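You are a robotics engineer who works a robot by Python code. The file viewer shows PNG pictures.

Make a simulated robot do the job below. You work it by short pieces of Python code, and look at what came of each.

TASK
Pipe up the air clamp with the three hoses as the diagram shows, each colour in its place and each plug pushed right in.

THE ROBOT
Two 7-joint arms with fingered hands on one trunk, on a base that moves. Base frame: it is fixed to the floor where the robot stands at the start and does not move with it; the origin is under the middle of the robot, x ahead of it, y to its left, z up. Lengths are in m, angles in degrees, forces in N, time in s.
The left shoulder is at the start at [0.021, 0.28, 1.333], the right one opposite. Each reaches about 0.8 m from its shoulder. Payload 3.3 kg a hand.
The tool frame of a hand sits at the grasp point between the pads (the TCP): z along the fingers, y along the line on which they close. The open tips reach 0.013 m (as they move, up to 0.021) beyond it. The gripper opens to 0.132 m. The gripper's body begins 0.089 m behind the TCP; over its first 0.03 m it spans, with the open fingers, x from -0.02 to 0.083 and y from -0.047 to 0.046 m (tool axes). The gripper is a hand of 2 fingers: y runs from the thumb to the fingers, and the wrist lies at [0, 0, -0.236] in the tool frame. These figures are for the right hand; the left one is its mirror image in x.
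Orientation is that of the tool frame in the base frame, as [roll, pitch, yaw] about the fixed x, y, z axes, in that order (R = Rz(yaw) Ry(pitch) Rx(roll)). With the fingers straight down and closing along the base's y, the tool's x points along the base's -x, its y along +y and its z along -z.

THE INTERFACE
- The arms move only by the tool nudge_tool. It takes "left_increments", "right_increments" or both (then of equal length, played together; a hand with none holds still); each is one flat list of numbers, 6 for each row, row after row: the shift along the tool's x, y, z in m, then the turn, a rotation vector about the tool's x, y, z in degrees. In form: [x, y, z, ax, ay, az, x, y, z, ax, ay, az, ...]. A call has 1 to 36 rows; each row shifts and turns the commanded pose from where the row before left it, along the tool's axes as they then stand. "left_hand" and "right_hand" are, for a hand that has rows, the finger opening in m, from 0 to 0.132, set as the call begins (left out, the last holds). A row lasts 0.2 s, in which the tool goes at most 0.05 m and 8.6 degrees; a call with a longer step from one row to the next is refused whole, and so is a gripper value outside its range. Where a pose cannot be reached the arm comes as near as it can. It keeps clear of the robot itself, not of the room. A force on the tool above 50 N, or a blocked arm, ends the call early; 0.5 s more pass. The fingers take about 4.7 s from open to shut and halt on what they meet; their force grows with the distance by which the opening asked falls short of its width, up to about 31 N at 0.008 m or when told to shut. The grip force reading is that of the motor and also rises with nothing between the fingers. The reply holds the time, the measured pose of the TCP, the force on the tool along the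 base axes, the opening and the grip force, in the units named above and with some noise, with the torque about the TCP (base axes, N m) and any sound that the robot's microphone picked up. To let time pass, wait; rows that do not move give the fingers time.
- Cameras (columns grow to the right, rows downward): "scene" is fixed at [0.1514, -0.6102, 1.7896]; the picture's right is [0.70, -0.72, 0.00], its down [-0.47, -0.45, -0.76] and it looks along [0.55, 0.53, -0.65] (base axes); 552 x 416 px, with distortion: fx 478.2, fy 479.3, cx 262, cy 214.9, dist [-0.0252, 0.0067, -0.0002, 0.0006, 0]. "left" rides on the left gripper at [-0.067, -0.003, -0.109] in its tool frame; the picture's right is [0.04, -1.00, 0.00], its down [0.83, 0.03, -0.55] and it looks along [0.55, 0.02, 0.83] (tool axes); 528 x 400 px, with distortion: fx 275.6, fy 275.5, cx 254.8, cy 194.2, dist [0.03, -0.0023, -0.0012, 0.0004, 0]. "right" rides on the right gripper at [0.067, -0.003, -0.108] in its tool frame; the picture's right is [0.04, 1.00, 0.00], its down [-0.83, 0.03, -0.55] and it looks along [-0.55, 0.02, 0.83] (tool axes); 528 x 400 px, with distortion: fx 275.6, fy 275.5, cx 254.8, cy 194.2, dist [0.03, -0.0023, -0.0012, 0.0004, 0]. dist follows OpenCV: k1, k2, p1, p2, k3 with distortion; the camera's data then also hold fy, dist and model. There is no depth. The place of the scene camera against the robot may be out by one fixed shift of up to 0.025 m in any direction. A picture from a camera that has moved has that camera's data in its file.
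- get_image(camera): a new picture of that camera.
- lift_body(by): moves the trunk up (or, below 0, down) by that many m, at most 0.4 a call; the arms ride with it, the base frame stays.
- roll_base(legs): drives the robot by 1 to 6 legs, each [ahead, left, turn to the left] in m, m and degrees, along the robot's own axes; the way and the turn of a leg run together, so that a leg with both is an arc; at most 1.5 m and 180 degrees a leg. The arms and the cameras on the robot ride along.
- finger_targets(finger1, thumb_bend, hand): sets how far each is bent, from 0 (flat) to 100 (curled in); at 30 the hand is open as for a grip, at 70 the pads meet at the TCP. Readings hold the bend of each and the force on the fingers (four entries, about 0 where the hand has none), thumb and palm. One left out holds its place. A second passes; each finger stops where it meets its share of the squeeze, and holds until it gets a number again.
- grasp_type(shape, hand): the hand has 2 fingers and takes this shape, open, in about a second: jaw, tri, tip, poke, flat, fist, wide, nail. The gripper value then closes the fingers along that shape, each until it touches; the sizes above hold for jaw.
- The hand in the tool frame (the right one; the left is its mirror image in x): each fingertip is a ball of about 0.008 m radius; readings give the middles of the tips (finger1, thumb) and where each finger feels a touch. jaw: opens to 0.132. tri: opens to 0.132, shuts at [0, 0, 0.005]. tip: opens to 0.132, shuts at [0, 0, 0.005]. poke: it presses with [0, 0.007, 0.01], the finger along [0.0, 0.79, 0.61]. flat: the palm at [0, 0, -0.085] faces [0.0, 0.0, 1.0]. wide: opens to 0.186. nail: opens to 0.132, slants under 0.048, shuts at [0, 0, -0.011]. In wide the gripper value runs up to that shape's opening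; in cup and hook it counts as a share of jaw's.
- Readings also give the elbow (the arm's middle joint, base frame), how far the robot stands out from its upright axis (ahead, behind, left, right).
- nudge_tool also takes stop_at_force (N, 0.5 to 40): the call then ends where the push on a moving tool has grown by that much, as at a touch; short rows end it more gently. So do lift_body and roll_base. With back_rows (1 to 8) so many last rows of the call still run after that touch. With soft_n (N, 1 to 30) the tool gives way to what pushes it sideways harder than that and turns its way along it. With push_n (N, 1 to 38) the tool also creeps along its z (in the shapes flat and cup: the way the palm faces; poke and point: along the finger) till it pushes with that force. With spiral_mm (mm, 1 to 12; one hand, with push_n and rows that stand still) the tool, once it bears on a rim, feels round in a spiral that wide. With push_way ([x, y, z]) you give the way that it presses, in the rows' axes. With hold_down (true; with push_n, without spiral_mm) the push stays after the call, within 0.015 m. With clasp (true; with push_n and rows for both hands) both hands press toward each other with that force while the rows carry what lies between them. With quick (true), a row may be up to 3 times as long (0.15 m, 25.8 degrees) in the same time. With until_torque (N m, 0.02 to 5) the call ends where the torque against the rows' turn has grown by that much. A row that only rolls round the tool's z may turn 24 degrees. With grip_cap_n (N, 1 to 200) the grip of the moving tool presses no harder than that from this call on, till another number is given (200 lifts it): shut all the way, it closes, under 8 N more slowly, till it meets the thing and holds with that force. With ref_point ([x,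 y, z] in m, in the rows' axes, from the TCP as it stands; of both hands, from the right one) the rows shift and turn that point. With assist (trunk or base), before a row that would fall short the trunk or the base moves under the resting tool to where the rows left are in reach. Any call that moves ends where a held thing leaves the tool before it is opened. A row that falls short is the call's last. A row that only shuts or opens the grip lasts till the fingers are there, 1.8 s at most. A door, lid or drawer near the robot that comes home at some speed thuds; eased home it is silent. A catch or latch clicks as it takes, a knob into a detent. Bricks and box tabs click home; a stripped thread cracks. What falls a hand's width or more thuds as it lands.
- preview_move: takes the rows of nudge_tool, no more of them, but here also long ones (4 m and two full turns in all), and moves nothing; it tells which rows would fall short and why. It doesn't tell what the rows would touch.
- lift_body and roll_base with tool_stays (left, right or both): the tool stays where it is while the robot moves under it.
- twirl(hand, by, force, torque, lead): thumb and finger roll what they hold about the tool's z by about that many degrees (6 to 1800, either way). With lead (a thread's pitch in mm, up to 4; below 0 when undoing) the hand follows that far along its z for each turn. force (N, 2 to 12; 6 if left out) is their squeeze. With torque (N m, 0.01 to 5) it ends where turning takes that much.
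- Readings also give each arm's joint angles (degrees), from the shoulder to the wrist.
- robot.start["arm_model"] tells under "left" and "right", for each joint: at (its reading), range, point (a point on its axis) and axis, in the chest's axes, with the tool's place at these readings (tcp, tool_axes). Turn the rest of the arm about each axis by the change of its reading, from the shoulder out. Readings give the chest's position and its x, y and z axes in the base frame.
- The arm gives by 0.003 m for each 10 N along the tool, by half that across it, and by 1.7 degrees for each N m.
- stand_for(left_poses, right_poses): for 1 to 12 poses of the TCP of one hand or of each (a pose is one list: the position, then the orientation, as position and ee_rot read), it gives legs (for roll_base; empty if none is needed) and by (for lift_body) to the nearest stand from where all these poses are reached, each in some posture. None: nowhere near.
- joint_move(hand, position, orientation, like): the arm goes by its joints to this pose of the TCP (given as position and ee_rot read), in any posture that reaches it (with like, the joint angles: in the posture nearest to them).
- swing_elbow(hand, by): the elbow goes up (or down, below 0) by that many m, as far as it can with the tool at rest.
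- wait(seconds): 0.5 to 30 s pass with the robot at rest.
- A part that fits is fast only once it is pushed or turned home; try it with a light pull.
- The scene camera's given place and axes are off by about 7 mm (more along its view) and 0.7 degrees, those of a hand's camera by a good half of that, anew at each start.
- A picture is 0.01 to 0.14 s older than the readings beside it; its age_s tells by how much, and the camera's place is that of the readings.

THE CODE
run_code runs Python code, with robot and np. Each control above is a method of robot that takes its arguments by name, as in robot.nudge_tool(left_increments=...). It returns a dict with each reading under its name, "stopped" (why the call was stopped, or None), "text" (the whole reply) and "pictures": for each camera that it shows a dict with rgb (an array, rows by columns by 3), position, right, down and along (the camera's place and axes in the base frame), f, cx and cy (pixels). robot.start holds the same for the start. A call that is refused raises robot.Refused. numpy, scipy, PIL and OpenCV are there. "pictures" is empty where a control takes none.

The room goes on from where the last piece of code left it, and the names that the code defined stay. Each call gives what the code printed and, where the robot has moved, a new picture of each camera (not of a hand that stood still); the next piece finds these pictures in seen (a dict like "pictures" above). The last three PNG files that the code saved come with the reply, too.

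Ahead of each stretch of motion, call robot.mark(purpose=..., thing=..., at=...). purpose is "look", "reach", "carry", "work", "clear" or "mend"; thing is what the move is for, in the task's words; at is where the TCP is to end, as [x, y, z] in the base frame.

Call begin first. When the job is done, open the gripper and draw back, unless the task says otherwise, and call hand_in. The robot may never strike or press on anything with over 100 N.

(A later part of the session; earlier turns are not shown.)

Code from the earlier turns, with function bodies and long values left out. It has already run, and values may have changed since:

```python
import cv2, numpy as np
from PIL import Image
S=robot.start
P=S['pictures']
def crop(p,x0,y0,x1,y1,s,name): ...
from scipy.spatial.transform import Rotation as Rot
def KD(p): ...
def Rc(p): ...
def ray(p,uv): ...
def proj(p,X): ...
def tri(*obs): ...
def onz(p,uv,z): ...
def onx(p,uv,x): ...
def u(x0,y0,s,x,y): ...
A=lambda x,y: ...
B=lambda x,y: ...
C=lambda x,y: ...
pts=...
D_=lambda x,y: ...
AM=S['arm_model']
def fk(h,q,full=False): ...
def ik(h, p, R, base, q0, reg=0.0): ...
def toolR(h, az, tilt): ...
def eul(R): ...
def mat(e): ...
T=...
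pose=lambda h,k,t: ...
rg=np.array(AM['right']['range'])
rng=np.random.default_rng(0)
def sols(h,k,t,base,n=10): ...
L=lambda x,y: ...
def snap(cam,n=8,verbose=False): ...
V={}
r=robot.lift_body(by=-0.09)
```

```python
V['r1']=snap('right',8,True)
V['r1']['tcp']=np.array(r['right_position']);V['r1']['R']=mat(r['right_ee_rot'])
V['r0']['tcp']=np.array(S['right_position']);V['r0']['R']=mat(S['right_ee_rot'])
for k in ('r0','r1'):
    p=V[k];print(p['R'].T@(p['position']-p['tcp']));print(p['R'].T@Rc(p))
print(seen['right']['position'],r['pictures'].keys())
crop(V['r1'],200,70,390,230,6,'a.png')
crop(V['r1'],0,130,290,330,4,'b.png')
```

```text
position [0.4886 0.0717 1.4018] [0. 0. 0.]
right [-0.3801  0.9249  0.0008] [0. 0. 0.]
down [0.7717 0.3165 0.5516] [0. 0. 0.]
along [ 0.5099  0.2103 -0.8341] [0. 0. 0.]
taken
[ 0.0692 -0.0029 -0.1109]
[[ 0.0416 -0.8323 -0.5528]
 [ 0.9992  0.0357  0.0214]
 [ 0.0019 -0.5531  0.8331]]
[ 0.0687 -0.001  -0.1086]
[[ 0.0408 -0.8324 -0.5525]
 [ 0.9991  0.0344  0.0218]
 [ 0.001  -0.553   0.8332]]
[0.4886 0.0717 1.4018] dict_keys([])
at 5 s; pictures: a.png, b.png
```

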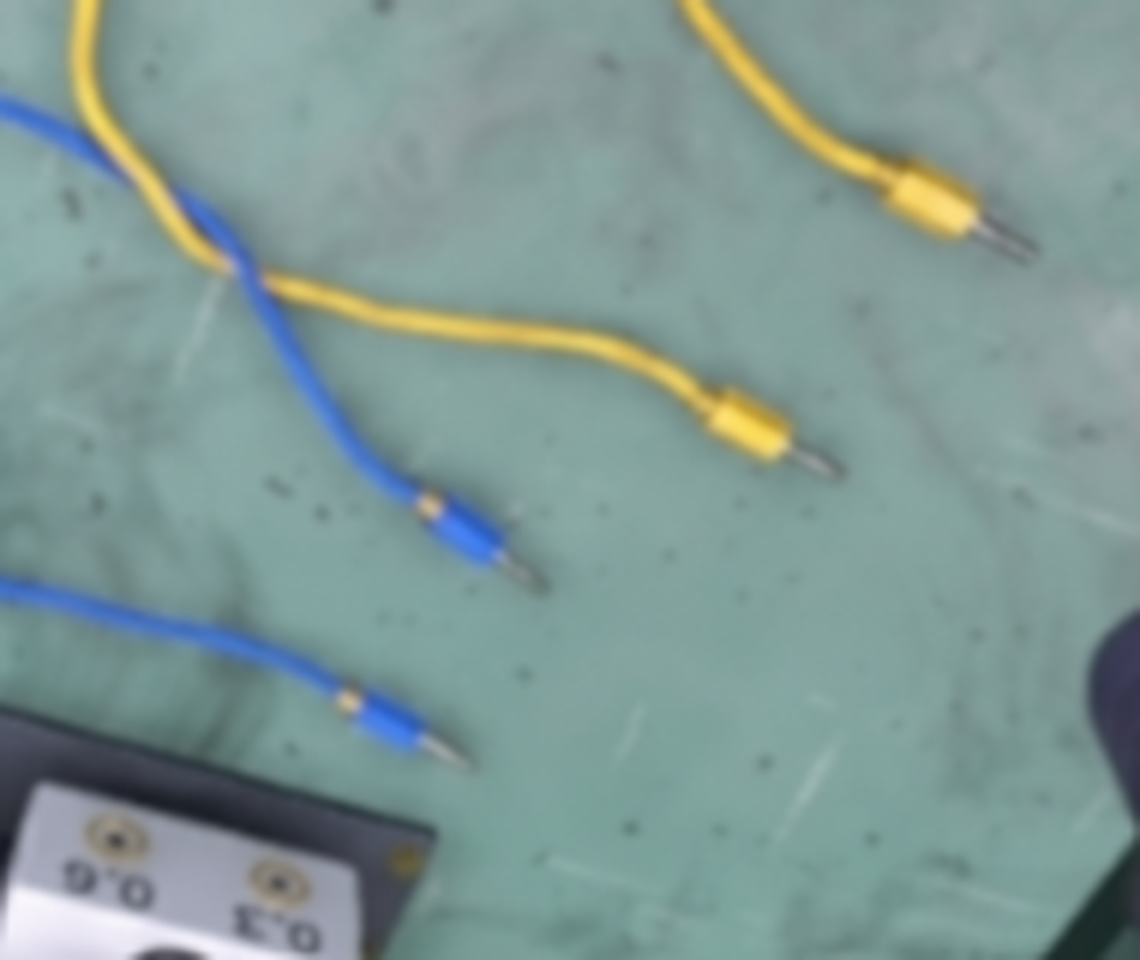

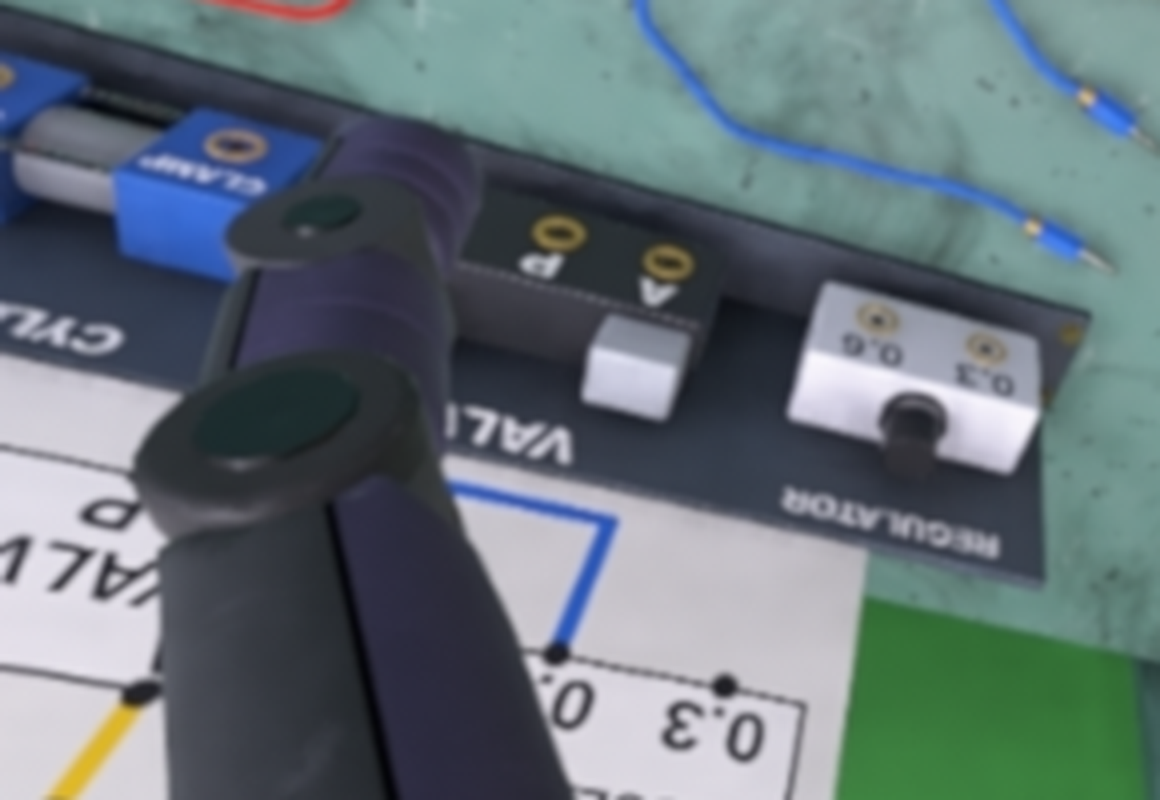

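```python
E=lambda x,y:u(200,70,6,x,y);F=lambda x,y:u(0,130,4,x,y)
OBS={k:{'s0':a,'r0':c} for k,(a,c) in pts.items()}
for k,q in {'0.3':E(278,883),'0.6':E(115,839),'A':F(668,263),'P':F(559,233),'CLAMP':F(237,145),'blue1':E(391,721),'blue2':E(468,533),'blue1tip':E(477,768),'blue2tip':E(550,590),'baseL':E(438,829),'topL':F(1047,583),'d06':F(556,654),'d03':F(725,686),'dA':F(141,692)}.items():
    OBS[k]['r1']=q
    print(k,*tri((V['r0'],OBS[k]['r0']),(V['r1'],q)),*tri((V['s0'],OBS[k]['s0']),(V['r1'],q)))
for k,c,t,f in [('b1',E(391,721),E(477,768),E(348,699)),('b2',E(468,533),E(550,590),E(429,505)),('y1',E(750,425),E(846,476),E(703,402)),('y2',E(932,200),E(1040,256),E(882,173))]:
    c,t,f=[onz(V['r1'],q,0.88) for q in (c,t,f)];d=t-f;print(k,c,np.degrees(np.arctan2(d[1],d[0])),np.linalg.norm(t-c),np.linalg.norm(c-f))
a=robot.get_image(camera='right');b=robot.get_image(camera='right');print(np.abs(a['pictures']['right']['rgb'].astype(float)-b['pictures']['right']['rgb']).mean(),a.keys())
```

```text
0.3 [0.8632 0.2039 0.8963] [0.0003, 0.0003] [0.8379 0.1956 0.9264] [0.0026, 0.0026]
0.6 [0.8679 0.1391 0.895 ] [0.0004, 0.0004] [0.8426 0.1348 0.9244] [0.0028, 0.0028]
A [0.8721 0.0212 0.898 ] [0.0005, 0.0005] [0.851  0.0235 0.9221] [0.0026, 0.0026]
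P [ 0.8744 -0.0366  0.8991] [0.0004, 0.0004] [ 0.8558 -0.032   0.9197] [0.0024, 0.0024]
CLAMP [ 0.8809 -0.1926  0.901 ] [0.0005, 0.0005] [ 0.8667 -0.184   0.9167] [0.0018, 0.0018]
blue1 [0.8098 0.2292 0.8424] [0.0007, 0.0007] [0.7874 0.221  0.8737] [0.0036, 0.0036]
blue2 [0.7204 0.2217 0.847 ] [0.0002, 0.0002] [0.7046 0.2154 0.8738] [0.0043, 0.0043]
blue1tip [0.8199 0.2722 0.8382] [0.0007, 0.0007] [0.7953 0.2601 0.8738] [0.0029, 0.0029]
blue2tip [0.7335 0.2625 0.8399] [0.0006, 0.0006] [0.7183 0.2549 0.8654] [0.0037, 0.0037]
baseL [0.8532 0.2701 0.8396] [0.0003, 0.0003] [0.8288 0.2582 0.8737] [0.0018, 0.0018]
topL [0.9031 0.2574 1.0185] [0.0007, 0.0007] [0.8852 0.2488 1.0349] [0.0004, 0.0004]
d06 [0.9252 0.0421 1.1063] [0.0005, 0.0005] [0.9046 0.0432 1.1202] [0.0004, 0.0004]
d03 [0.9217 0.1124 1.1054] [0.0003, 0.0003] [0.9002 0.1103 1.1208] [0.0002, 0.0002]
dA [ 0.9302 -0.0847  1.1531] [0.0003, 0.0003] [ 0.9144 -0.0791  1.1626] [0.0001, 0.0001]
b1 [0.7879 0.2191 0.88  ] 80.22220367837733 0.03943724235073806 0.018827632785220885
b2 [0.7065 0.213  0.88  ] 75.48447442656379 0.03756426655525236 0.01752534696723909
y1 [0.6349 0.2833 0.88  ] 85.11279195350619 0.03970632809534517 0.01855180227053254
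y2 [0.55   0.2975 0.88  ] 86.95388051332955 0.041120434372086 0.018745184721833875
4.243224431818182 dict_keys(['stopped', 'text', 'taken', 'pictures'])
at 5 s; pictures: none, as the robot has not moved
```

```python
from scipy.spatial.transform import Slerp
from scipy.interpolate import CubicSpline,PchipInterpolator
ST={'r':r}
def cur(h='right'):
    r=ST['r'];return np.array(r[h+'_position']),mat(r[h+'_ee_rot'])
def rows_for(p0,R0,wps,v=0.035,w=6.5,nmin=2,n=None):
    ps=np.array([p0]+[np.array(a,float) for a,b in wps]);rv=np.array([Rot.from_matrix(b@R0.T).as_rotvec() for b in [R0]+[b for a,b in wps]])
    seg=np.maximum(np.linalg.norm(np.diff(ps,axis=0),axis=1)/v,np.degrees(np.linalg.norm(np.diff(rv,axis=0),axis=1))/w)+1e-6
    s=np.r_[0,np.cumsum(seg)];fp=PchipInterpolator(s,ps);fr=PchipInterpolator(s,rv)
    N=n or max(nmin,int(np.ceil(s[-1]+1.5)))
    while True:
        wt=np.minimum(1,np.minimum(np.arange(N)+1,N-np.arange(N))/2.5);ss=np.cumsum(wt)/wt.sum()*s[-1]
        out=[];p,R=p0,R0
        for t in ss:
            pn=fp(t);Rn=Rot.from_rotvec(fr(t)).as_matrix()@R0
            out.append(np.r_[R.T@(pn-p),Rot.from_matrix(R.T@Rn).as_rotvec(degrees=True)]);p,R=pn,Rn
        out=np.array(out)
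        if np.linalg.norm(out[:,:3],axis=1).max()<0.049 and np.linalg.norm(out[:,3:],axis=1).max()<8.4: return out
        N+=1
def show(r):
    print('stopped:',r['stopped'],'t',r['time_s'])
    for k in ('position','ee_rot','ft_force','wrist_torque','gripper_width','gripper_force','finger forces','fingertips','joint angles'):print(' ',k,r['right_'+k])
    for l in r['text'].split('\n'):
        if not l.startswith(('left_','time_s','trunk','robot x','stands','chest','right_position','right_ee','right_ft','right_wrist','right_grip','right_shape','right_bend','right_finger f','right_fingertips','right_joint','right_elbow')):print('  >',l)
def nud(rows,hand=None,**kw):
    if hand is not None:kw['right_hand']=hand
    r=robot.nudge_tool(right_increments=[float(x) for x in np.ravel(rows)],**kw);ST['r']=r;show(r);return r
def go(wps,hand=None,v=0.035,w=6.5,nmin=2,**kw):
    p,R=cur();return nud(rows_for(p,R,wps,v,w,nmin),hand,**kw)
def prev(wps):
    p,R=cur();print(robot.preview_move(right_increments=[float(x) for x in np.ravel(rows_for(p,R,wps))])['text'])
def view(k,n=8):
    p=snap('right',n);p['tcp'],p['R']=cur();p['tips']=np.array(ST['r']['right_fingertips']);p['q']=ST['r']['right_joint angles'];V[k]=p
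    print(k,'cam in tool',p['R'].T@(p['position']-p['tcp']));return p
w1=([0.71,0.15,1.07],toolR('right',56,17));w2=([0.785,0.185,0.955],toolR('right',80,25))
prev([w1,w2])
robot.mark(purpose='reach',thing='blue hose plug',at=[0.79,0.22,0.88])
r=go([w1],hand=0.04)
view('r2');crop(V['r2'],0,0,528,400,2.5,'a.png')
```

```text
every row is in reach
right fingertips at the last pose, as now bent (base frame): [[0.712, 0.199, 0.951], [0.857, 0.174, 0.951]]
stopped: None t 7.2
  position [0.7104, 0.1492, 1.0691]
  ee_rot [179.8, 17.0, -124.4]
  ft_force [0.3, -0.9, -0.4]
  wrist_torque [0.02, -0.01, 0.02]
  gripper_width 0.0387
  gripper_force 0.1
  finger forces [0.1, 0.0, 0.1, 0.0, 0.0, 0.1]
  fingertips [[-0.0002, 0.0268, 0.006], [-0.0002, -0.0288, 0.0052]]
  joint angles [130.9, 18.5, -118.7, 108.0, -53.2, 17.7, 56.1]
  > right joints allow a turn about the tool's z of: [120.0, -230.0]
r2 cam in tool [ 0.0668 -0.0013 -0.1096]
at 7 s; pictures: scene, right, a.png
```

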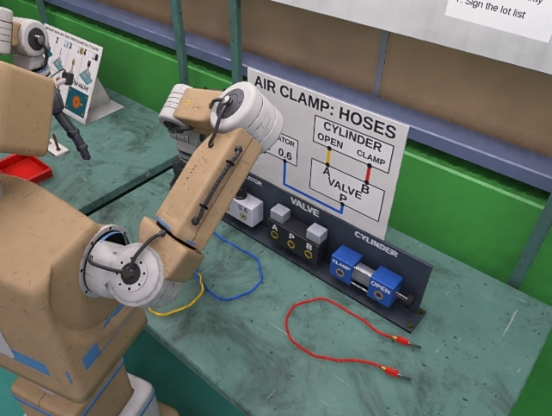

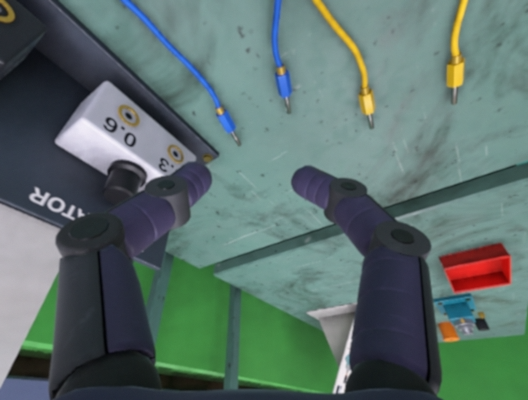

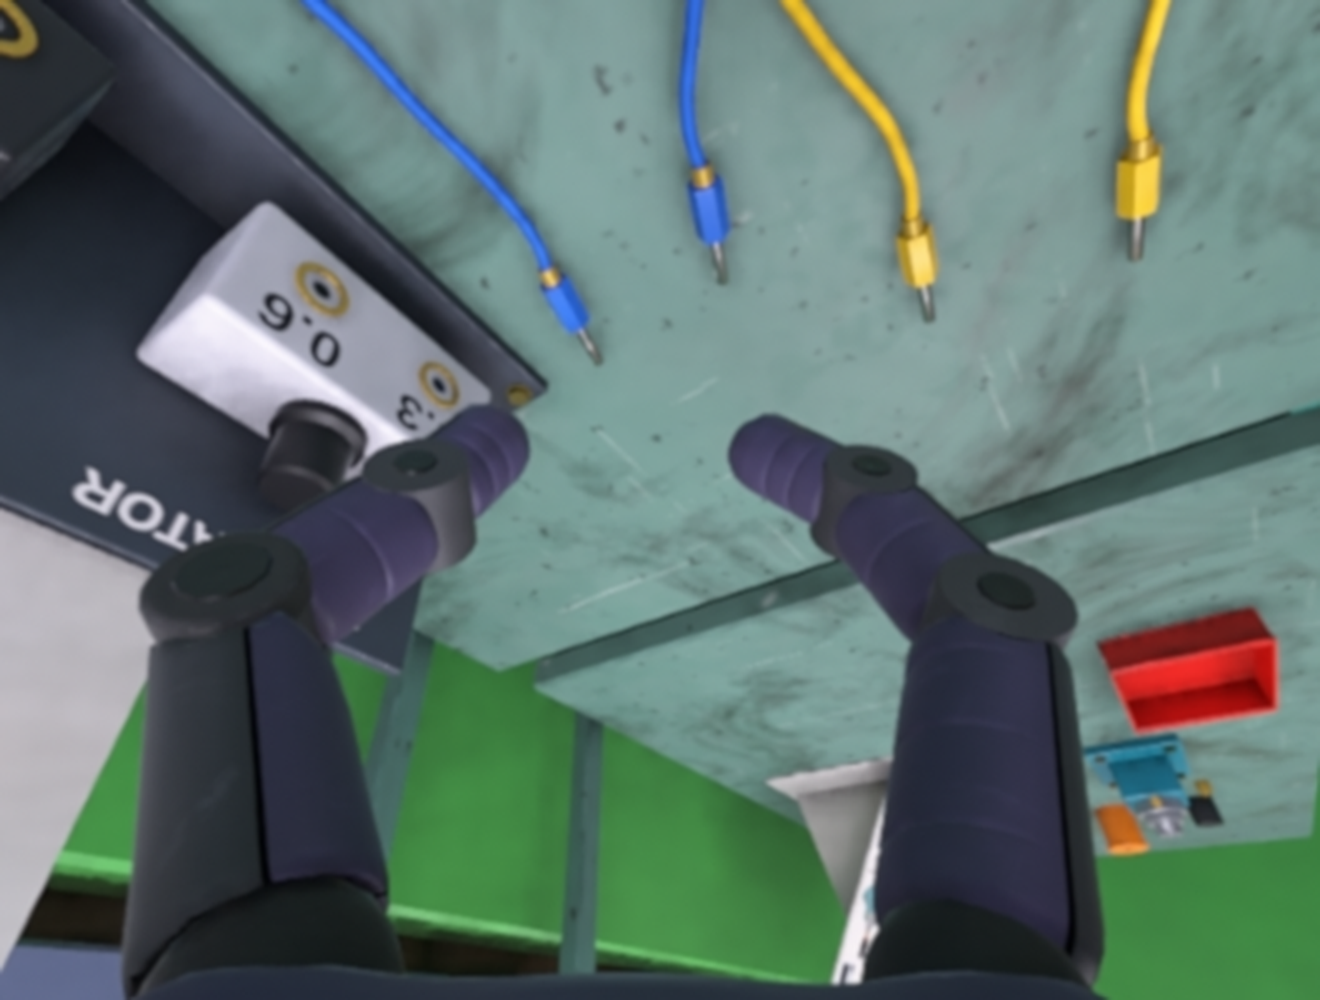

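```python
G=lambda x,y:u(0,0,2.5,x,y)
for k,q in {'0.3':G(438,384),'0.6':G(321,289),'blue1':G(565,305),'blue2':G(710,209),'baseL':G(549,386),'topL':G(401,674)}.items():OBS[k]['r2']=q
OBS['y1']={'s0':B(358,249),'r1':E(750,425),'r2':G(917,256)}
OBS['y2']={'s0':B(178,330),'r1':E(932,200),'r2':G(1138,183)}
OBS['b1f']={'s0':B(732,173),'r0':C(922,427),'r1':E(348,699),'r2':G(549,277)}
OBS['b2f']={'s0':B(597,265),'r0':C(943,343),'r1':E(429,505),'r2':G(703,178)}
OBS['red1']={'s0':D_(793,365),'r0':C(160,452)};OBS['red2']={'s0':D_(730,552),'r0':C(108,370)}
for k in ('blue1tip','blue2tip'):OBS.pop(k,None)
CAL={'he':np.zeros(6),'sc':np.zeros(6),'v':{}}
def rod(v): return cv2.Rodrigues(np.array(v,float))[0]
def fix(p,d,dv=None):
    R=Rc(p);U,_,Vt=np.linalg.svd(R);R=U@Vt
    pos=p['position']+R@d[:3];R=R@rod(d[3:])
    if dv is not None: pos=pos+dv[:3];R=rod(dv[3:])@R
    q=dict(p);q['position']=pos;q['right'],q['down'],q['along']=R.T;return q
def cam(k):
    return fix(V[k],CAL['sc']) if k[0]=='s' else fix(V[k],CAL['he'],CAL['v'].get(k))
def projf(p,X):
    Xc=(np.atleast_2d(X)-p['position'])@Rc(p);x=Xc[:,0]/Xc[:,2];y=Xc[:,1]/Xc[:,2];k1,k2,p1,p2,k3=p['dist'];r2=x*x+y*y;c=1+k1*r2+k2*r2*r2
    return np.c_[p['f']*(x*c+2*p1*x*y+p2*(r2+2*x*x))+p['cx'],p['fy']*(y*c+p1*(r2+2*y*y)+2*p2*x*y)+p['cy']]
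PT={}
from scipy.sparse import lil_matrix
def BA(verbose=True):
    ks=[k for k in OBS if len(OBS[k])>1];vs=sorted({v for k in ks for v in OBS[k]});hv=[v for v in vs if v[0]=='r']
    X0=np.array([PT[k] if k in PT else tri(*[(cam(v),q) for v,q in OBS[k].items()])[0] for k in ks])
    idx={v:np.array([i for i,k in enumerate(ks) if v in OBS[k]]) for v in vs};uv={v:np.array([OBS[ks[i]][v] for i in idx[v]]) for v in vs}
    tb=np.array([i for i,k in enumerate(ks) if k.startswith('t_')],int)
    sig=np.r_[[.003]*3,[.006]*3,[.012]*3,[.01]*3,np.concatenate([([.003,.003,.001,.002,.002,.004] if v=='r0' else [.0004]*3+[.001]*3) for v in hv])];nc=len(sig)
    x0=np.r_[CAL['he'],CAL['sc'],np.concatenate([CAL['v'].get(v,np.zeros(6)) for v in hv]),CAL.get('z',.86),X0.ravel()]
    def f(x):
        X=x[nc+1:].reshape(-1,3);o=[x[:nc]/sig,(X[tb,2]-x[nc])/0.0002]
        for v in vs:
            p=fix(V[v],x[6:12]) if v[0]=='s' else fix(V[v],x[:6],x[12+6*hv.index(v):18+6*hv.index(v)])
            e=((projf(p,X[idx[v]])-uv[v])/0.35).ravel();o.append(e/(1+(e/2.5)**2)**.25)
        return np.concatenate(o)
    x=x0.copy()
    own=np.concatenate([-np.ones(nc,int),tb]+[np.repeat(idx[v],2) for v in vs]);m=own>=0
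    for it in range(10):
        r0=f(x);J=np.zeros((len(r0),len(x)))
        for j in range(nc+1):
            d=np.zeros(len(x));d[j]=1e-6;J[:,j]=(f(x+d)-r0)/1e-6
        for a in range(3):
            d=np.zeros(len(x));d[nc+1+a::3]=1e-6;g=(f(x+d)-r0)/1e-6;J[np.where(m)[0],nc+1+3*own[m]+a]=g[m]
        H=J.T@J+1e-3*np.eye(len(x));dx=np.linalg.solve(H,J.T@r0);x-=dx
        if np.abs(dx).max()<2e-5:break
    sd=np.sqrt(np.diag(np.linalg.inv(H)))
    CAL['he']=x[:6];CAL['sc']=x[6:12];CAL['v']={v:x[12+6*i:18+6*i] for i,v in enumerate(hv)};CAL['z']=x[nc]
    X=x[nc+1:].reshape(-1,3)
    for k,q in zip(ks,X):PT[k]=q
    print('he',x[:6],'+-',sd[:6]);print('sc',x[6:12]);print('table z',x[nc],sd[nc])
    print({v:(len(idx[v]),round(float(np.sqrt(((projf(cam(v),X[idx[v]])-uv[v])**2).mean())),2)) for v in vs})
    if verbose:
        for i,k in enumerate(ks):
            if k[1:2]!='_':print(k,X[i],sd[nc+1+3*i:nc+4+3*i])
BA()
```

```text
he [ 0.0044 -0.0005 -0.0032 -0.0027  0.0032  0.0017] +- [0.0022 0.0025 0.0025 0.0028 0.0032 0.0045]
sc [-0.0034  0.0033  0.0031  0.0036  0.0066 -0.002 ]
table z 0.86 31.622776601683793
{'r0': (22, 0.2), 'r1': (16, 0.2), 'r2': (10, 0.17), 's0': (24, 0.22)}
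0.3 [0.8531 0.2069 0.9101] [0.0028 0.0026 0.0039]
0.6 [0.8562 0.1432 0.9102] [0.0028 0.0025 0.0039]
A [0.8613 0.0276 0.9118] [0.0029 0.0027 0.0039]
P [ 0.8649 -0.0293  0.911 ] [0.003  0.0028 0.0039]
B [ 0.8668 -0.0866  0.9123] [0.0037 0.0031 0.0045]
CLAMP [ 0.8734 -0.1835  0.9105] [0.0034 0.0032 0.0041]
OPEN [ 0.8792 -0.2936  0.912 ] [0.0041 0.0035 0.0048]
blue1 [0.8013 0.2322 0.8562] [0.0024 0.0025 0.0041]
blue2 [0.713  0.2237 0.8604] [0.002  0.0022 0.0037]
baseL [0.8439 0.2725 0.855 ] [0.0028 0.0028 0.0042]
baseR [ 0.8844 -0.3922  0.8523] [0.0045 0.0038 0.0052]
topL [0.9012 0.2623 1.0234] [0.0027 0.0025 0.0032]
topR [ 0.9397 -0.3735  1.0217] [0.0043 0.0039 0.0045]
dP [ 0.9245 -0.1302  1.07  ] [0.0038 0.0032 0.004 ]
d06 [0.9153 0.0472 1.1146] [0.003  0.0028 0.0034]
d03 [0.9129 0.1167 1.1134] [0.003  0.0027 0.0034]
dA [ 0.9216 -0.0781  1.1596] [0.0031 0.0031 0.0034]
dB [ 0.9283 -0.1829  1.159 ] [0.0038 0.0034 0.0038]
y1 [0.6402 0.3011 0.8545] [0.0018 0.0021 0.0036]
y2 [0.5502 0.3154 0.8557] [0.0017 0.0019 0.0034]
b1f [0.797  0.2133 0.8583] [0.0024 0.0025 0.004 ]
b2f [0.7087 0.2082 0.8609] [0.002  0.0022 0.0037]
red1 [ 0.8446 -0.3905  0.8601] [0.0043 0.0038 0.0051]
red2 [ 0.759  -0.4169  0.8598] [0.0041 0.0037 0.0052]
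at 7 s; pictures: none, as the robot has not moved
```

```python
from scipy import ndimage as ndi
def ortho(p,c,e1,e2,n1,n2,res,gray=True):
    a,b=np.meshgrid((np.arange(n1)-(n1-1)/2)*res,(np.arange(n2)-(n2-1)/2)*res)
    X=np.array(c)+a.reshape(-1,1)*np.array(e1)+b.reshape(-1,1)*np.array(e2);q=projf(p,X).astype(np.float32)
    q[(X-p['position'])@p['along']<0.01]=-10
    im=p['rgb'].astype(np.float32)
    if gray:im=im.mean(2)
    return cv2.remap(im,q[:,0].reshape(n2,n1),q[:,1].reshape(n2,n1),cv2.INTER_CUBIC,borderValue=0)
def tmask(p):
    a=p['rgb'];return ndi.binary_erosion((a[...,1]>a[...,0]+1)&(a[...,1]>a[...,2]-4)&(a[...,0]>0.6*a[...,1])&(a[...,2]>0.8*a[...,1])&(a[...,1]>60),iterations=3)
def pixsize(p,X,e1,e2):
    q=projf(p,np.array([X,X+1e-3*np.array(e1),X+1e-3*np.array(e2)]));return 1e-3/np.linalg.svd(q[1:]-q[0])[1]
def match(ka,kb,X,e1,e2,sr=5,hw=7,thr=0.85):
    pa,pb=cam(ka),cam(kb);sa,sb=pixsize(pa,X,e1,e2).mean(),pixsize(pb,X,e1,e2).mean();s=max(sa,sb);res=s/2;n=4*hw+1
    Ia=ortho(pa,X,e1,e2,n,n,res);Ib=ortho(pb,X,e1,e2,n+4*sr,n+4*sr,res)
    if Ia.min()<=0 or Ib.min()<=0:return None
    if sa<s*.9:Ia=ndi.gaussian_filter(Ia,np.sqrt(s*s-sa*sa)/res*.8)
    if sb<s*.9:Ib=ndi.gaussian_filter(Ib,np.sqrt(s*s-sb*sb)/res*.8)
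    c=cv2.matchTemplate(Ib,Ia,cv2.TM_CCOEFF_NORMED);j,i=np.unravel_index(c.argmax(),c.shape)
    if c.max()<thr or min(i,j)==0 or max(i,j)==c.shape[0]-1:return None
    g=np.array([c[j,i+1]-c[j,i-1],c[j+1,i]-c[j-1,i]])/2;xy=(c[j+1,i+1]+c[j-1,i-1]-c[j+1,i-1]-c[j-1,i+1])/4
    H=np.array([[c[j,i+1]+c[j,i-1]-2*c[j,i],xy],[xy,c[j+1,i]+c[j-1,i]-2*c[j,i]]])
    if np.linalg.eigvalsh(H).max()>-0.02:return None
    d=(np.array([i,j])-2*sr-np.linalg.solve(H,g))*res
    return tuple(projf(pb,X+d[0]*np.array(e1)+d[1]*np.array(e2))[0])
def okat(m,q,h):
    x,y=int(round(q[0])),int(round(q[1]));return h<x<m.shape[1]-h and h<y<m.shape[0]-h and m[y-h:y+h+1,x-h:x+h+1].mean()>0.9
def addtable(ka,others,z,N=70,sr=5):
    M={k:tmask(V[k]) for k in [ka]+others};g=V[ka]['rgb'].mean(2).astype(np.float32)
    cs=cv2.goodFeaturesToTrack(ndi.gaussian_filter(g,1),N,0.005,12,mask=ndi.binary_erosion(ndi.binary_closing(M[ka],iterations=2),iterations=7).astype(np.uint8),blockSize=5);n=0
    for i,q in enumerate([] if cs is None else cs[:,0]):
        X=onz(cam(ka),tuple(q),z)
        if not(0.45<X[0]<1.1 and -0.62<X[1]<0.5):continue
        o={ka:tuple(map(float,q))}
        for kb in others:
            if (X-V[kb]['position'])@V[kb]['along']>0.03 and okat(M[kb],projf(cam(kb),X)[0],6):
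                m=match(ka,kb,X,[1,0,0],[0,1,0],sr)
                if m:o[kb]=m
        if len(o)>1:OBS[f't_{ka}_{i}']=o;n+=1
    print(ka,'table features',n)
addtable('r2',['r1','r0','s0'],0.85);addtable('r1',['r0','s0'],0.85);addtable('r0',['s0'],0.85)
BA()
```

```text
r2 table features 20
r1 table features 30
r0 table features 19
he [ 0.0049 -0.0001 -0.0029  0.      0.0036  0.0037] +- [0.0019 0.0023 0.0024 0.0019 0.0024 0.0031]
sc [-0.0004 -0.002   0.0064 -0.001   0.0034  0.0045]
table z 0.8484923723127322 0.003217651301852902
{'r0': (55, 0.15), 'r1': (62, 0.12), 'r2': (30, 0.15), 's0': (87, 0.16)}
0.3 [0.8517 0.2068 0.91  ] [0.0025 0.0024 0.0037]
0.6 [0.8547 0.1432 0.9103] [0.0024 0.0023 0.0036]
A [0.8594 0.0278 0.9117] [0.0025 0.0025 0.0034]
P [ 0.8629 -0.0289  0.9109] [0.0025 0.0026 0.0034]
B [ 0.8643 -0.0863  0.9123] [0.0033 0.0029 0.0039]
CLAMP [ 0.8709 -0.1828  0.9104] [0.0028 0.003  0.0033]
OPEN [ 0.876  -0.2927  0.912 ] [0.0036 0.0033 0.0037]
blue1 [0.8    0.232  0.8564] [0.0022 0.0023 0.0039]
blue2 [0.712  0.2239 0.8605] [0.0017 0.002  0.0036]
baseL [0.8428 0.2726 0.8545] [0.0025 0.0026 0.004 ]
baseR [ 0.8805 -0.3907  0.8526] [0.0039 0.0036 0.0039]
topL [0.9002 0.2622 1.0228] [0.0025 0.0024 0.0031]
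topR [ 0.9366 -0.3726  1.021 ] [0.0037 0.0036 0.0034]
dP [ 0.923  -0.1301  1.0689] [0.0033 0.003  0.0033]
d06 [0.9151 0.0472 1.1131] [0.0024 0.0026 0.003 ]
d03 [0.9132 0.1168 1.1118] [0.0025 0.0025 0.0031]
dA [ 0.9211 -0.0782  1.1582] [0.0025 0.0028 0.0029]
dB [ 0.9272 -0.1829  1.1576] [0.0032 0.0031 0.0031]
y1 [0.6393 0.3012 0.8549] [0.0016 0.0019 0.0035]
y2 [0.5495 0.3156 0.8565] [0.0016 0.0017 0.0033]
b1f [0.7956 0.2132 0.8586] [0.0021 0.0022 0.0038]
b2f [0.7075 0.2083 0.8613] [0.0017 0.002  0.0035]
red1 [ 0.8409 -0.389   0.8605] [0.0037 0.0035 0.0038]
red2 [ 0.7557 -0.4151  0.8606] [0.0036 0.0035 0.0038]
at 7 s; pictures: none, as the robot has not moved
```

```python
def toolcam(k):
    p=cam(k);q=dict(p);R=V[k]['R'];q['position']=R.T@(p['position']-V[k]['tcp']);q['right'],q['down'],q['along']=(R.T@Rc(p)).T;return q
tc=toolcam('r2');print(tc['position'])
print('tips proj',(projf(tc,V['r2']['tips'])+.5)*2.5)
for n,q,x in [('tipinL',(529,447),0),('tipinR',(728,455),0),('dipL',(415,460),.009),('dipR',(872,463),.009),('pipL',(225,567),.012),('pipR',(1006,590),.012),('pipoutL',(140,600),.008),('pipoutR',(1078,615),.008),('dipoutL',(362,472),.007),('proxL',(122,960),0.003),('proxR',(1103,950),0.003)]:print(n,onx(tc,G(*q),x))
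c=cam('r2')
for q in [(268,201),(205,293),(490,390)]:print(onx(c,G(*q),0.854))
print([onx(cam('r1'),F(*q),0.852) for q in [(1037,335),(1040,407),(806,350),(827,282)]])
crop(V['r2'],190,50,330,160,8,'a.png')
im=ortho(c,[0.70,0.26,0.857],[0,-1,0],[-1,0,0],800,1200,0.0003,False);Image.fromarray(np.clip(im,0,255).astype(np.uint8)).save('b.png')
```

```text
[ 0.0688  0.0036 -0.1118]
tips proj [[739.3245 452.2368]
 [456.4123 445.2569]]
tipinL [ 0.     -0.0147  0.0051]
tipinR [0.     0.0244 0.0045]
dipL [ 0.009  -0.03   -0.0156]
dipR [ 0.009  0.046 -0.012]
pipL [ 0.012  -0.0442 -0.0465]
pipR [ 0.012   0.0519 -0.0468]
pipoutL [ 0.008  -0.0545 -0.0483]
pipoutR [ 0.008   0.0625 -0.0466]
dipoutL [ 0.007  -0.0386 -0.0166]
proxL [ 0.003  -0.036  -0.0849]
proxR [ 0.003   0.0466 -0.0832]
[0.854  0.1112 0.8915]
[0.854  0.1109 0.9536]
[0.854 0.24  0.882]
[array([0.852 , 0.2392, 0.8811]), array([0.852 , 0.2398, 0.9455]), array([0.852 , 0.1091, 0.9574]), array([0.852 , 0.1112, 0.8949])]
at 7 s; pictures: a.png, b.png
```

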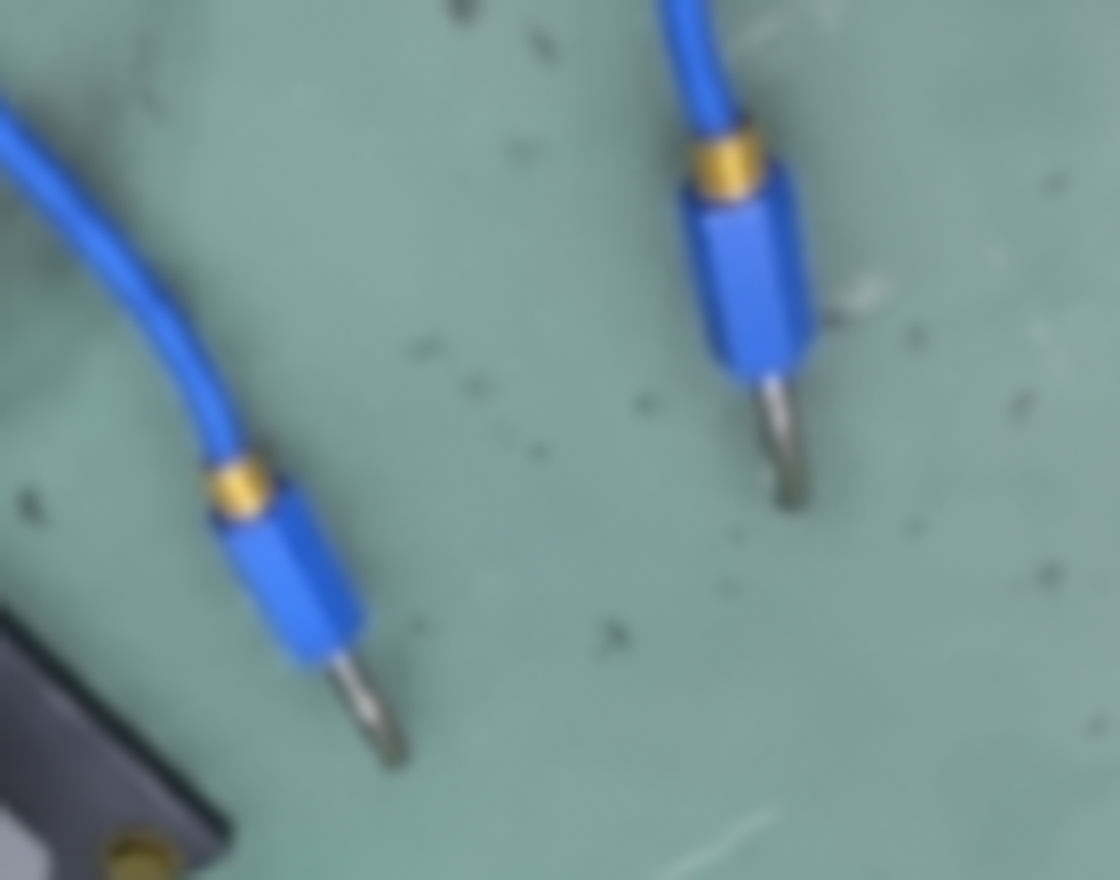

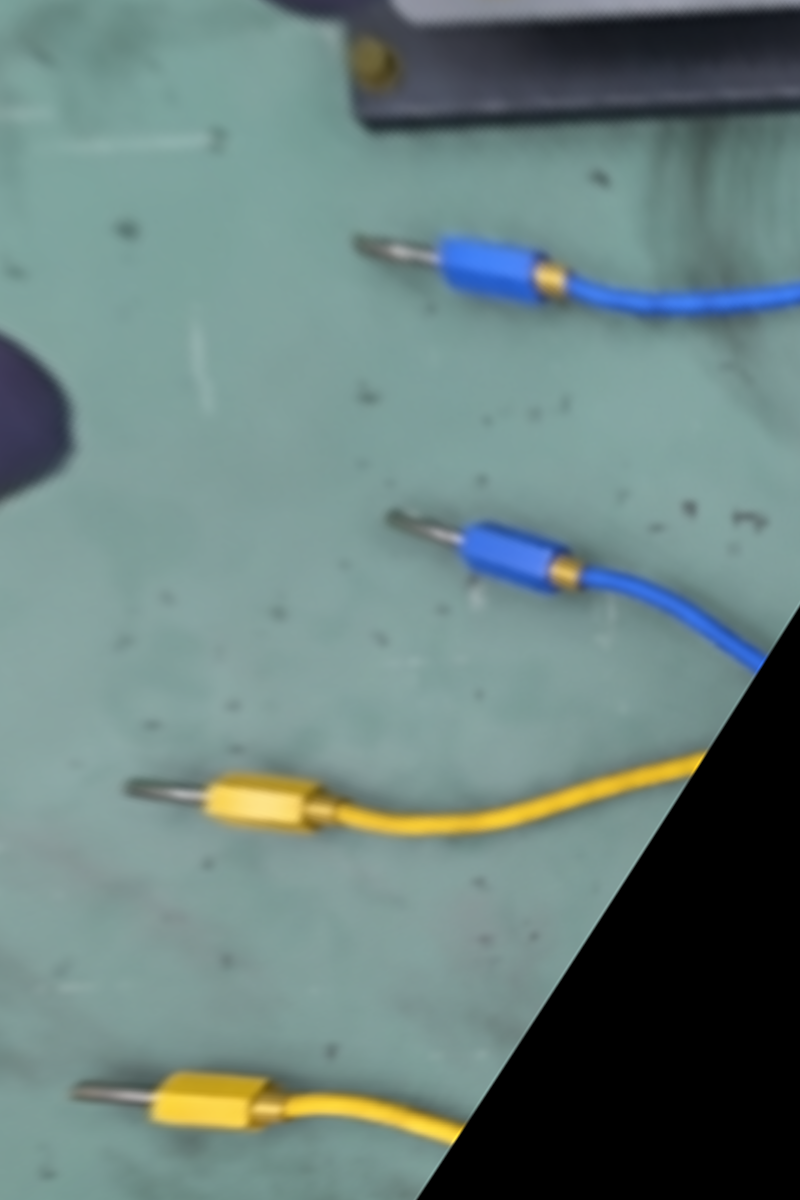

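```python
CT=np.array([0.067,-0.003,-0.108]);RT=np.mean([V[k]['R'].T@Rc(V[k]) for k in ('r0','r1','r2')],0);U,_,Vt=np.linalg.svd(RT);RT=U@Vt
V['r0']['tips']=V['r1']['tips']=np.array(S['right_fingertips'])
def tpose(k,cor=True):
    p=V[k];U,_,Vt=np.linalg.svd(Rc(p));R=U@Vt@RT.T;pos=p['position']
    dv=CAL['v'].get(k) if cor else None
    if dv is not None:pos=pos+dv[:3];R=rod(dv[3:])@R
    return pos-R@CT,R
def toolcam(k,he=None):
    q=dict(V[k]);q['position']=CT;q['right'],q['down'],q['along']=RT.T;return fix(q,CAL['he'] if he is None else he)
def overlay(p,box,s,name,lines=(),dots=(),gamma=1):
    x0,y0,x1,y1=box
    im=cv2.resize(np.clip(p['rgb'][y0:y1,x0:x1],0,255).astype(np.float32),None,fx=s,fy=s,interpolation=cv2.INTER_CUBIC)
    im=np.ascontiguousarray((np.clip(im/255,0,1)**gamma*255).astype(np.uint8))
    t=lambda q:np.round((np.array(q)+.5-[x0,y0])*s*16-8).astype(np.int32)
    for l in lines:cv2.polylines(im,[t(l)],False,(255,0,255),1,cv2.LINE_AA,4)
    for d in dots:cv2.circle(im,tuple(map(int,t(d))),32,(255,40,0),-1,cv2.LINE_AA,4)
    Image.fromarray(im).save(name)
def sph(p,c,r):
    d=c-p['position'];d/=np.linalg.norm(d);a=np.cross(d,[0,1,0.1]);a/=np.linalg.norm(a);b=np.cross(d,a);t=np.linspace(0,2*np.pi,40)[:,None]
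    return projf(p,c+r*(a*np.cos(t)+b*np.sin(t)))
tc=toolcam('r2',np.zeros(6));overlay(tc,(160,140,350,230),7,'a.png',[sph(tc,c,.008) for c in V['r2']['tips']])
tc=toolcam('r0',np.zeros(6));overlay(tc,(50,140,150,230),7,'b.png',[sph(tc,c,.008) for c in V['r0']['tips']]);overlay(tc,(360,140,460,230),7,'c.png',[sph(tc,c,.008) for c in V['r0']['tips']])
for k in ('r0','r1','r2'):print(tpose(k,False)[0]-V[k]['tcp'],CAL['v'][k])
```

```text
[-0.0022  0.0001  0.0029] [ 0.0025  0.0002 -0.0009  0.0005  0.0004  0.0012]
[-0.0023  0.0013  0.0006] [ 0.0001  0.      0.0004  0.0001 -0.0008  0.0001]
[-0.0015  0.0007  0.0016] [-0.0001 -0.     -0.0002 -0.0004  0.0006 -0.0001]
at 7 s; pictures: a.png, b.png, c.png
```

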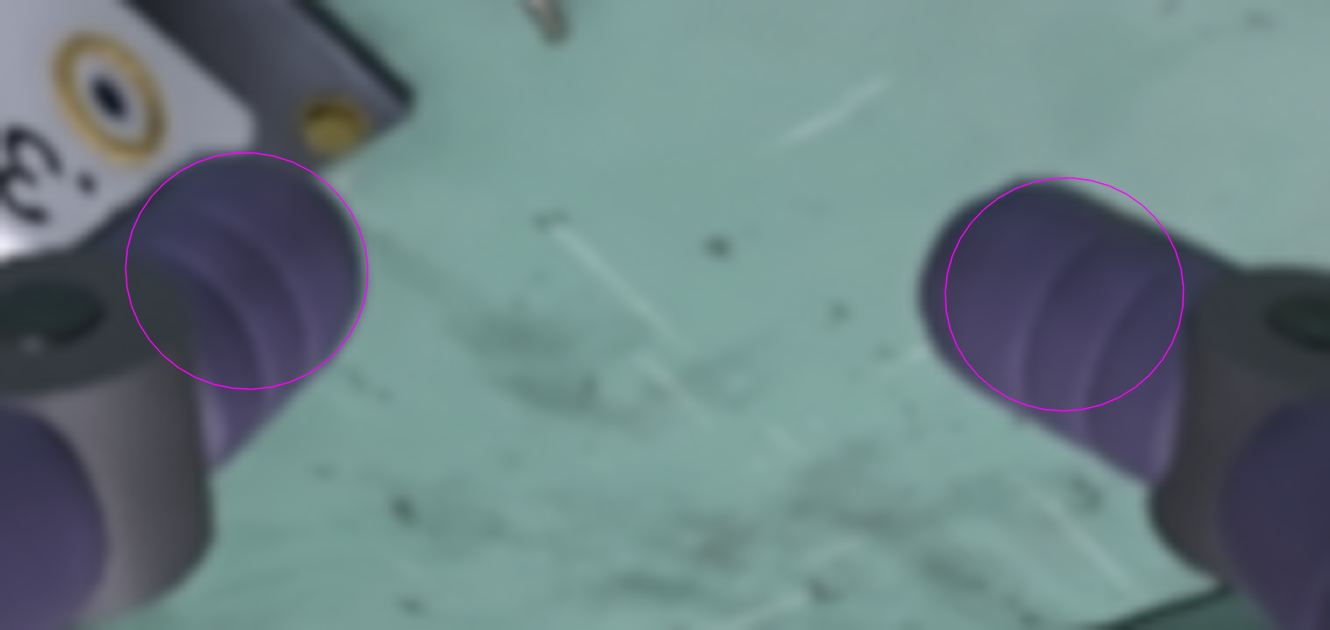

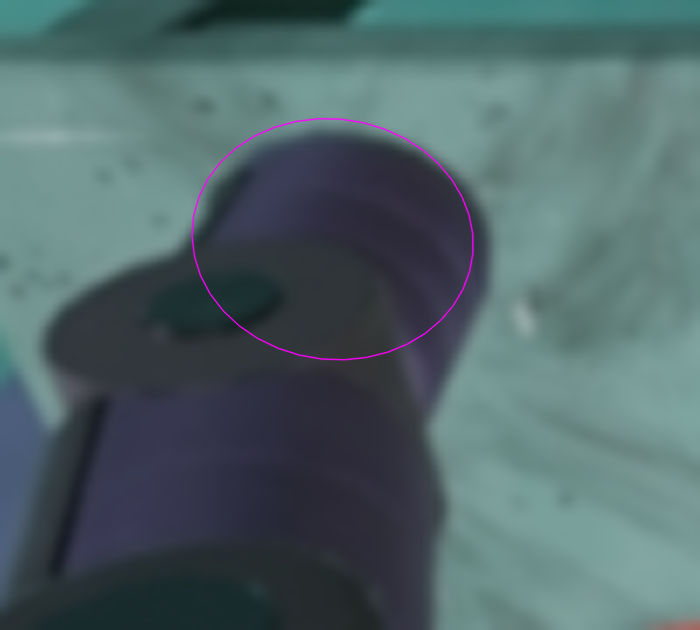

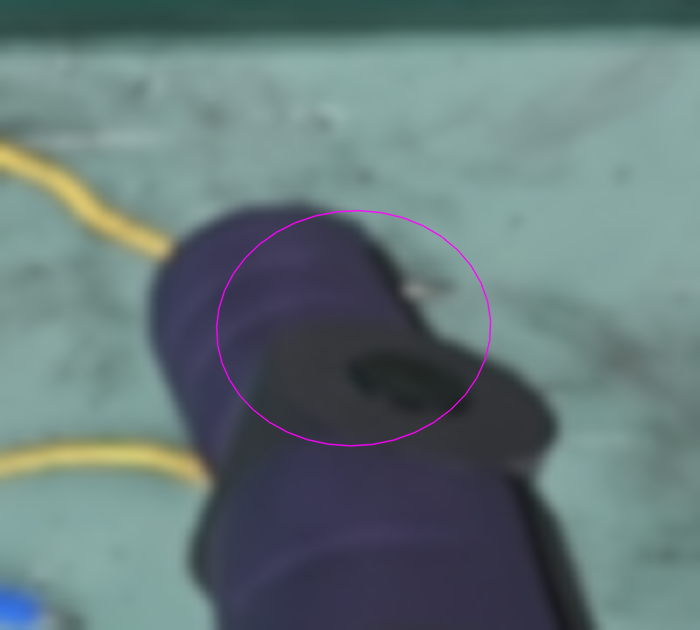

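```python
tc=toolcam('r2',np.zeros(6))
TIPX=np.r_[V['r2']['tips'],V['r0']['tips']];TIPU=projf(tc,TIPX)+np.array([[-3.6,.2],[-.5,.2],[-9.5,-.8],[2,1.8]])
import inspect
EXTRA=[lambda x,X,ks:((projf(toolcam('r2',x[:6]),TIPX)-TIPU)/1.1).ravel()]
def BA(verbose=True):
    ks=[k for k in OBS if len(OBS[k])>1];vs=sorted({v for k in ks for v in OBS[k]});hv=[v for v in vs if v[0]=='r']
    X0=np.array([PT[k] if k in PT else tri(*[(cam(v),q) for v,q in OBS[k].items()])[0] for k in ks])
    idx={v:np.array([i for i,k in enumerate(ks) if v in OBS[k]]) for v in vs};uv={v:np.array([OBS[ks[i]][v] for i in idx[v]]) for v in vs}
    tb=np.array([i for i,k in enumerate(ks) if k.startswith('t_')],int)
    sig=np.r_[[.003]*3,[.006]*3,[.012]*3,[.01]*3,np.concatenate([([.003,.003,.001,.002,.002,.004] if v=='r0' else [.0004]*3+[.001]*3) for v in hv])];nc=len(sig)
    x0=np.r_[CAL['he'],CAL['sc'],np.concatenate([CAL['v'].get(v,np.zeros(6)) for v in hv]),CAL.get('z',.86),X0.ravel()]
    def f(x):
        X=x[nc+1:].reshape(-1,3);o=[x[:nc]/sig,(X[tb,2]-x[nc])/0.0002]
        for v in vs:
            p=fix(V[v],x[6:12]) if v[0]=='s' else fix(V[v],x[:6],x[12+6*hv.index(v):18+6*hv.index(v)])
            e=((projf(p,X[idx[v]])-uv[v])/0.3).ravel();o.append(e/(1+(e/2.5)**2)**.25)
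        return np.concatenate(o+[g(x,x[nc],ks) for g in EXTRA])
    x=x0.copy()
    own=np.concatenate([-np.ones(nc,int),tb]+[np.repeat(idx[v],2) for v in vs]);m=np.where(own>=0)[0]
    for it in range(10):
        r0=f(x);J=np.zeros((len(r0),len(x)))
        for j in range(nc+1):
            d=np.zeros(len(x));d[j]=1e-6;J[:,j]=(f(x+d)-r0)/1e-6
        for a in range(3):
            d=np.zeros(len(x));d[nc+1+a::3]=1e-6;g=(f(x+d)-r0)/1e-6;J[m,nc+1+3*own[m]+a]=g[m]
        H=J.T@J+1e-3*np.eye(len(x));dx=np.linalg.solve(H,J.T@r0);x-=dx
        if np.abs(dx).max()<3e-5:break
    sd=np.sqrt(np.diag(np.linalg.inv(H)))
    CAL['he']=x[:6];CAL['sc']=x[6:12];CAL['v']={v:x[12+6*i:18+6*i] for i,v in enumerate(hv)};CAL['z']=x[nc]
    X=x[nc+1:].reshape(-1,3)
    for k,q in zip(ks,X):PT[k]=q
    print('he',x[:6],'+-',sd[:6]);print('sc',x[6:12]);print('table z',x[nc],sd[nc])
    print({v:(len(idx[v]),round(float(np.sqrt(((projf(cam(v),X[idx[v]])-uv[v])**2).mean())),2)) for v in vs})
    for i,k in enumerate(ks):
        if (verbose is True and k[1:2]!='_') or (isinstance(verbose,list) and k in verbose):print(k,X[i],sd[nc+1+3*i:nc+4+3*i])
BA(['0.3','0.6','P','blue1','b1f','blue2','b2f'])
Rg=toolR('right',78,25);c=PT['blue1'].copy();c[2]=CAL['z']+0.008
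robot.mark(purpose='reach',thing='blue hose plug',at=list(c))
r=go([(c-0.06*Rg[:,2]+[-0.012,0,0],Rg)],hand=0.028)
view('r3');crop(V['r3'],0,0,528,400,2.5,'a.png')
```

```text
he [ 0.0009 -0.0001 -0.0049 -0.0016  0.0038  0.0041] +- [0.0004 0.0003 0.0006 0.0015 0.0018 0.0023]
sc [ 0.003  -0.0007  0.0015  0.0003  0.0041  0.0045]
table z 0.8488486219896513 0.0013531501921597508
{'r0': (55, 0.15), 'r1': (62, 0.12), 'r2': (30, 0.15), 's0': (87, 0.16)}
0.3 [0.8546 0.2038 0.9108] [0.0018 0.0013 0.0021]
0.6 [0.8574 0.14   0.9112] [0.0017 0.001  0.002 ]
P [ 0.8655 -0.0327  0.9117] [0.0017 0.001  0.0017]
blue1 [0.8028 0.2293 0.857 ] [0.0014 0.0014 0.0024]
blue2 [0.7146 0.2212 0.8608] [0.0009 0.0011 0.002 ]
b1f [0.7984 0.2104 0.8591] [0.0013 0.0012 0.0022]
b2f [0.7101 0.2055 0.8616] [0.0008 0.0009 0.0018]
stopped: None t 9.9
  position [0.7847, 0.2053, 0.9115]
  ee_rot [-179.8, 24.8, -101.9]
  ft_force [-0.2, -0.4, 0.6]
  wrist_torque [-0.01, 0.01, -0.05]
  gripper_width 0.0283
  gripper_force 0.1
  finger forces [0.1, 0.0, 0.0, 0.1, 0.0, 0.0]
  fingertips [[0.0001, 0.0218, 0.0055], [0.0004, -0.0231, 0.0051]]
  joint angles [101.0, 15.3, -124.2, 79.8, -35.4, 10.2, 12.9]
  > right joints allow a turn about the tool's z of: [200.0, -200.0]
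r3 cam in tool [ 0.067  -0.0005 -0.1103]
at 10 s; pictures: scene, right, a.png
```

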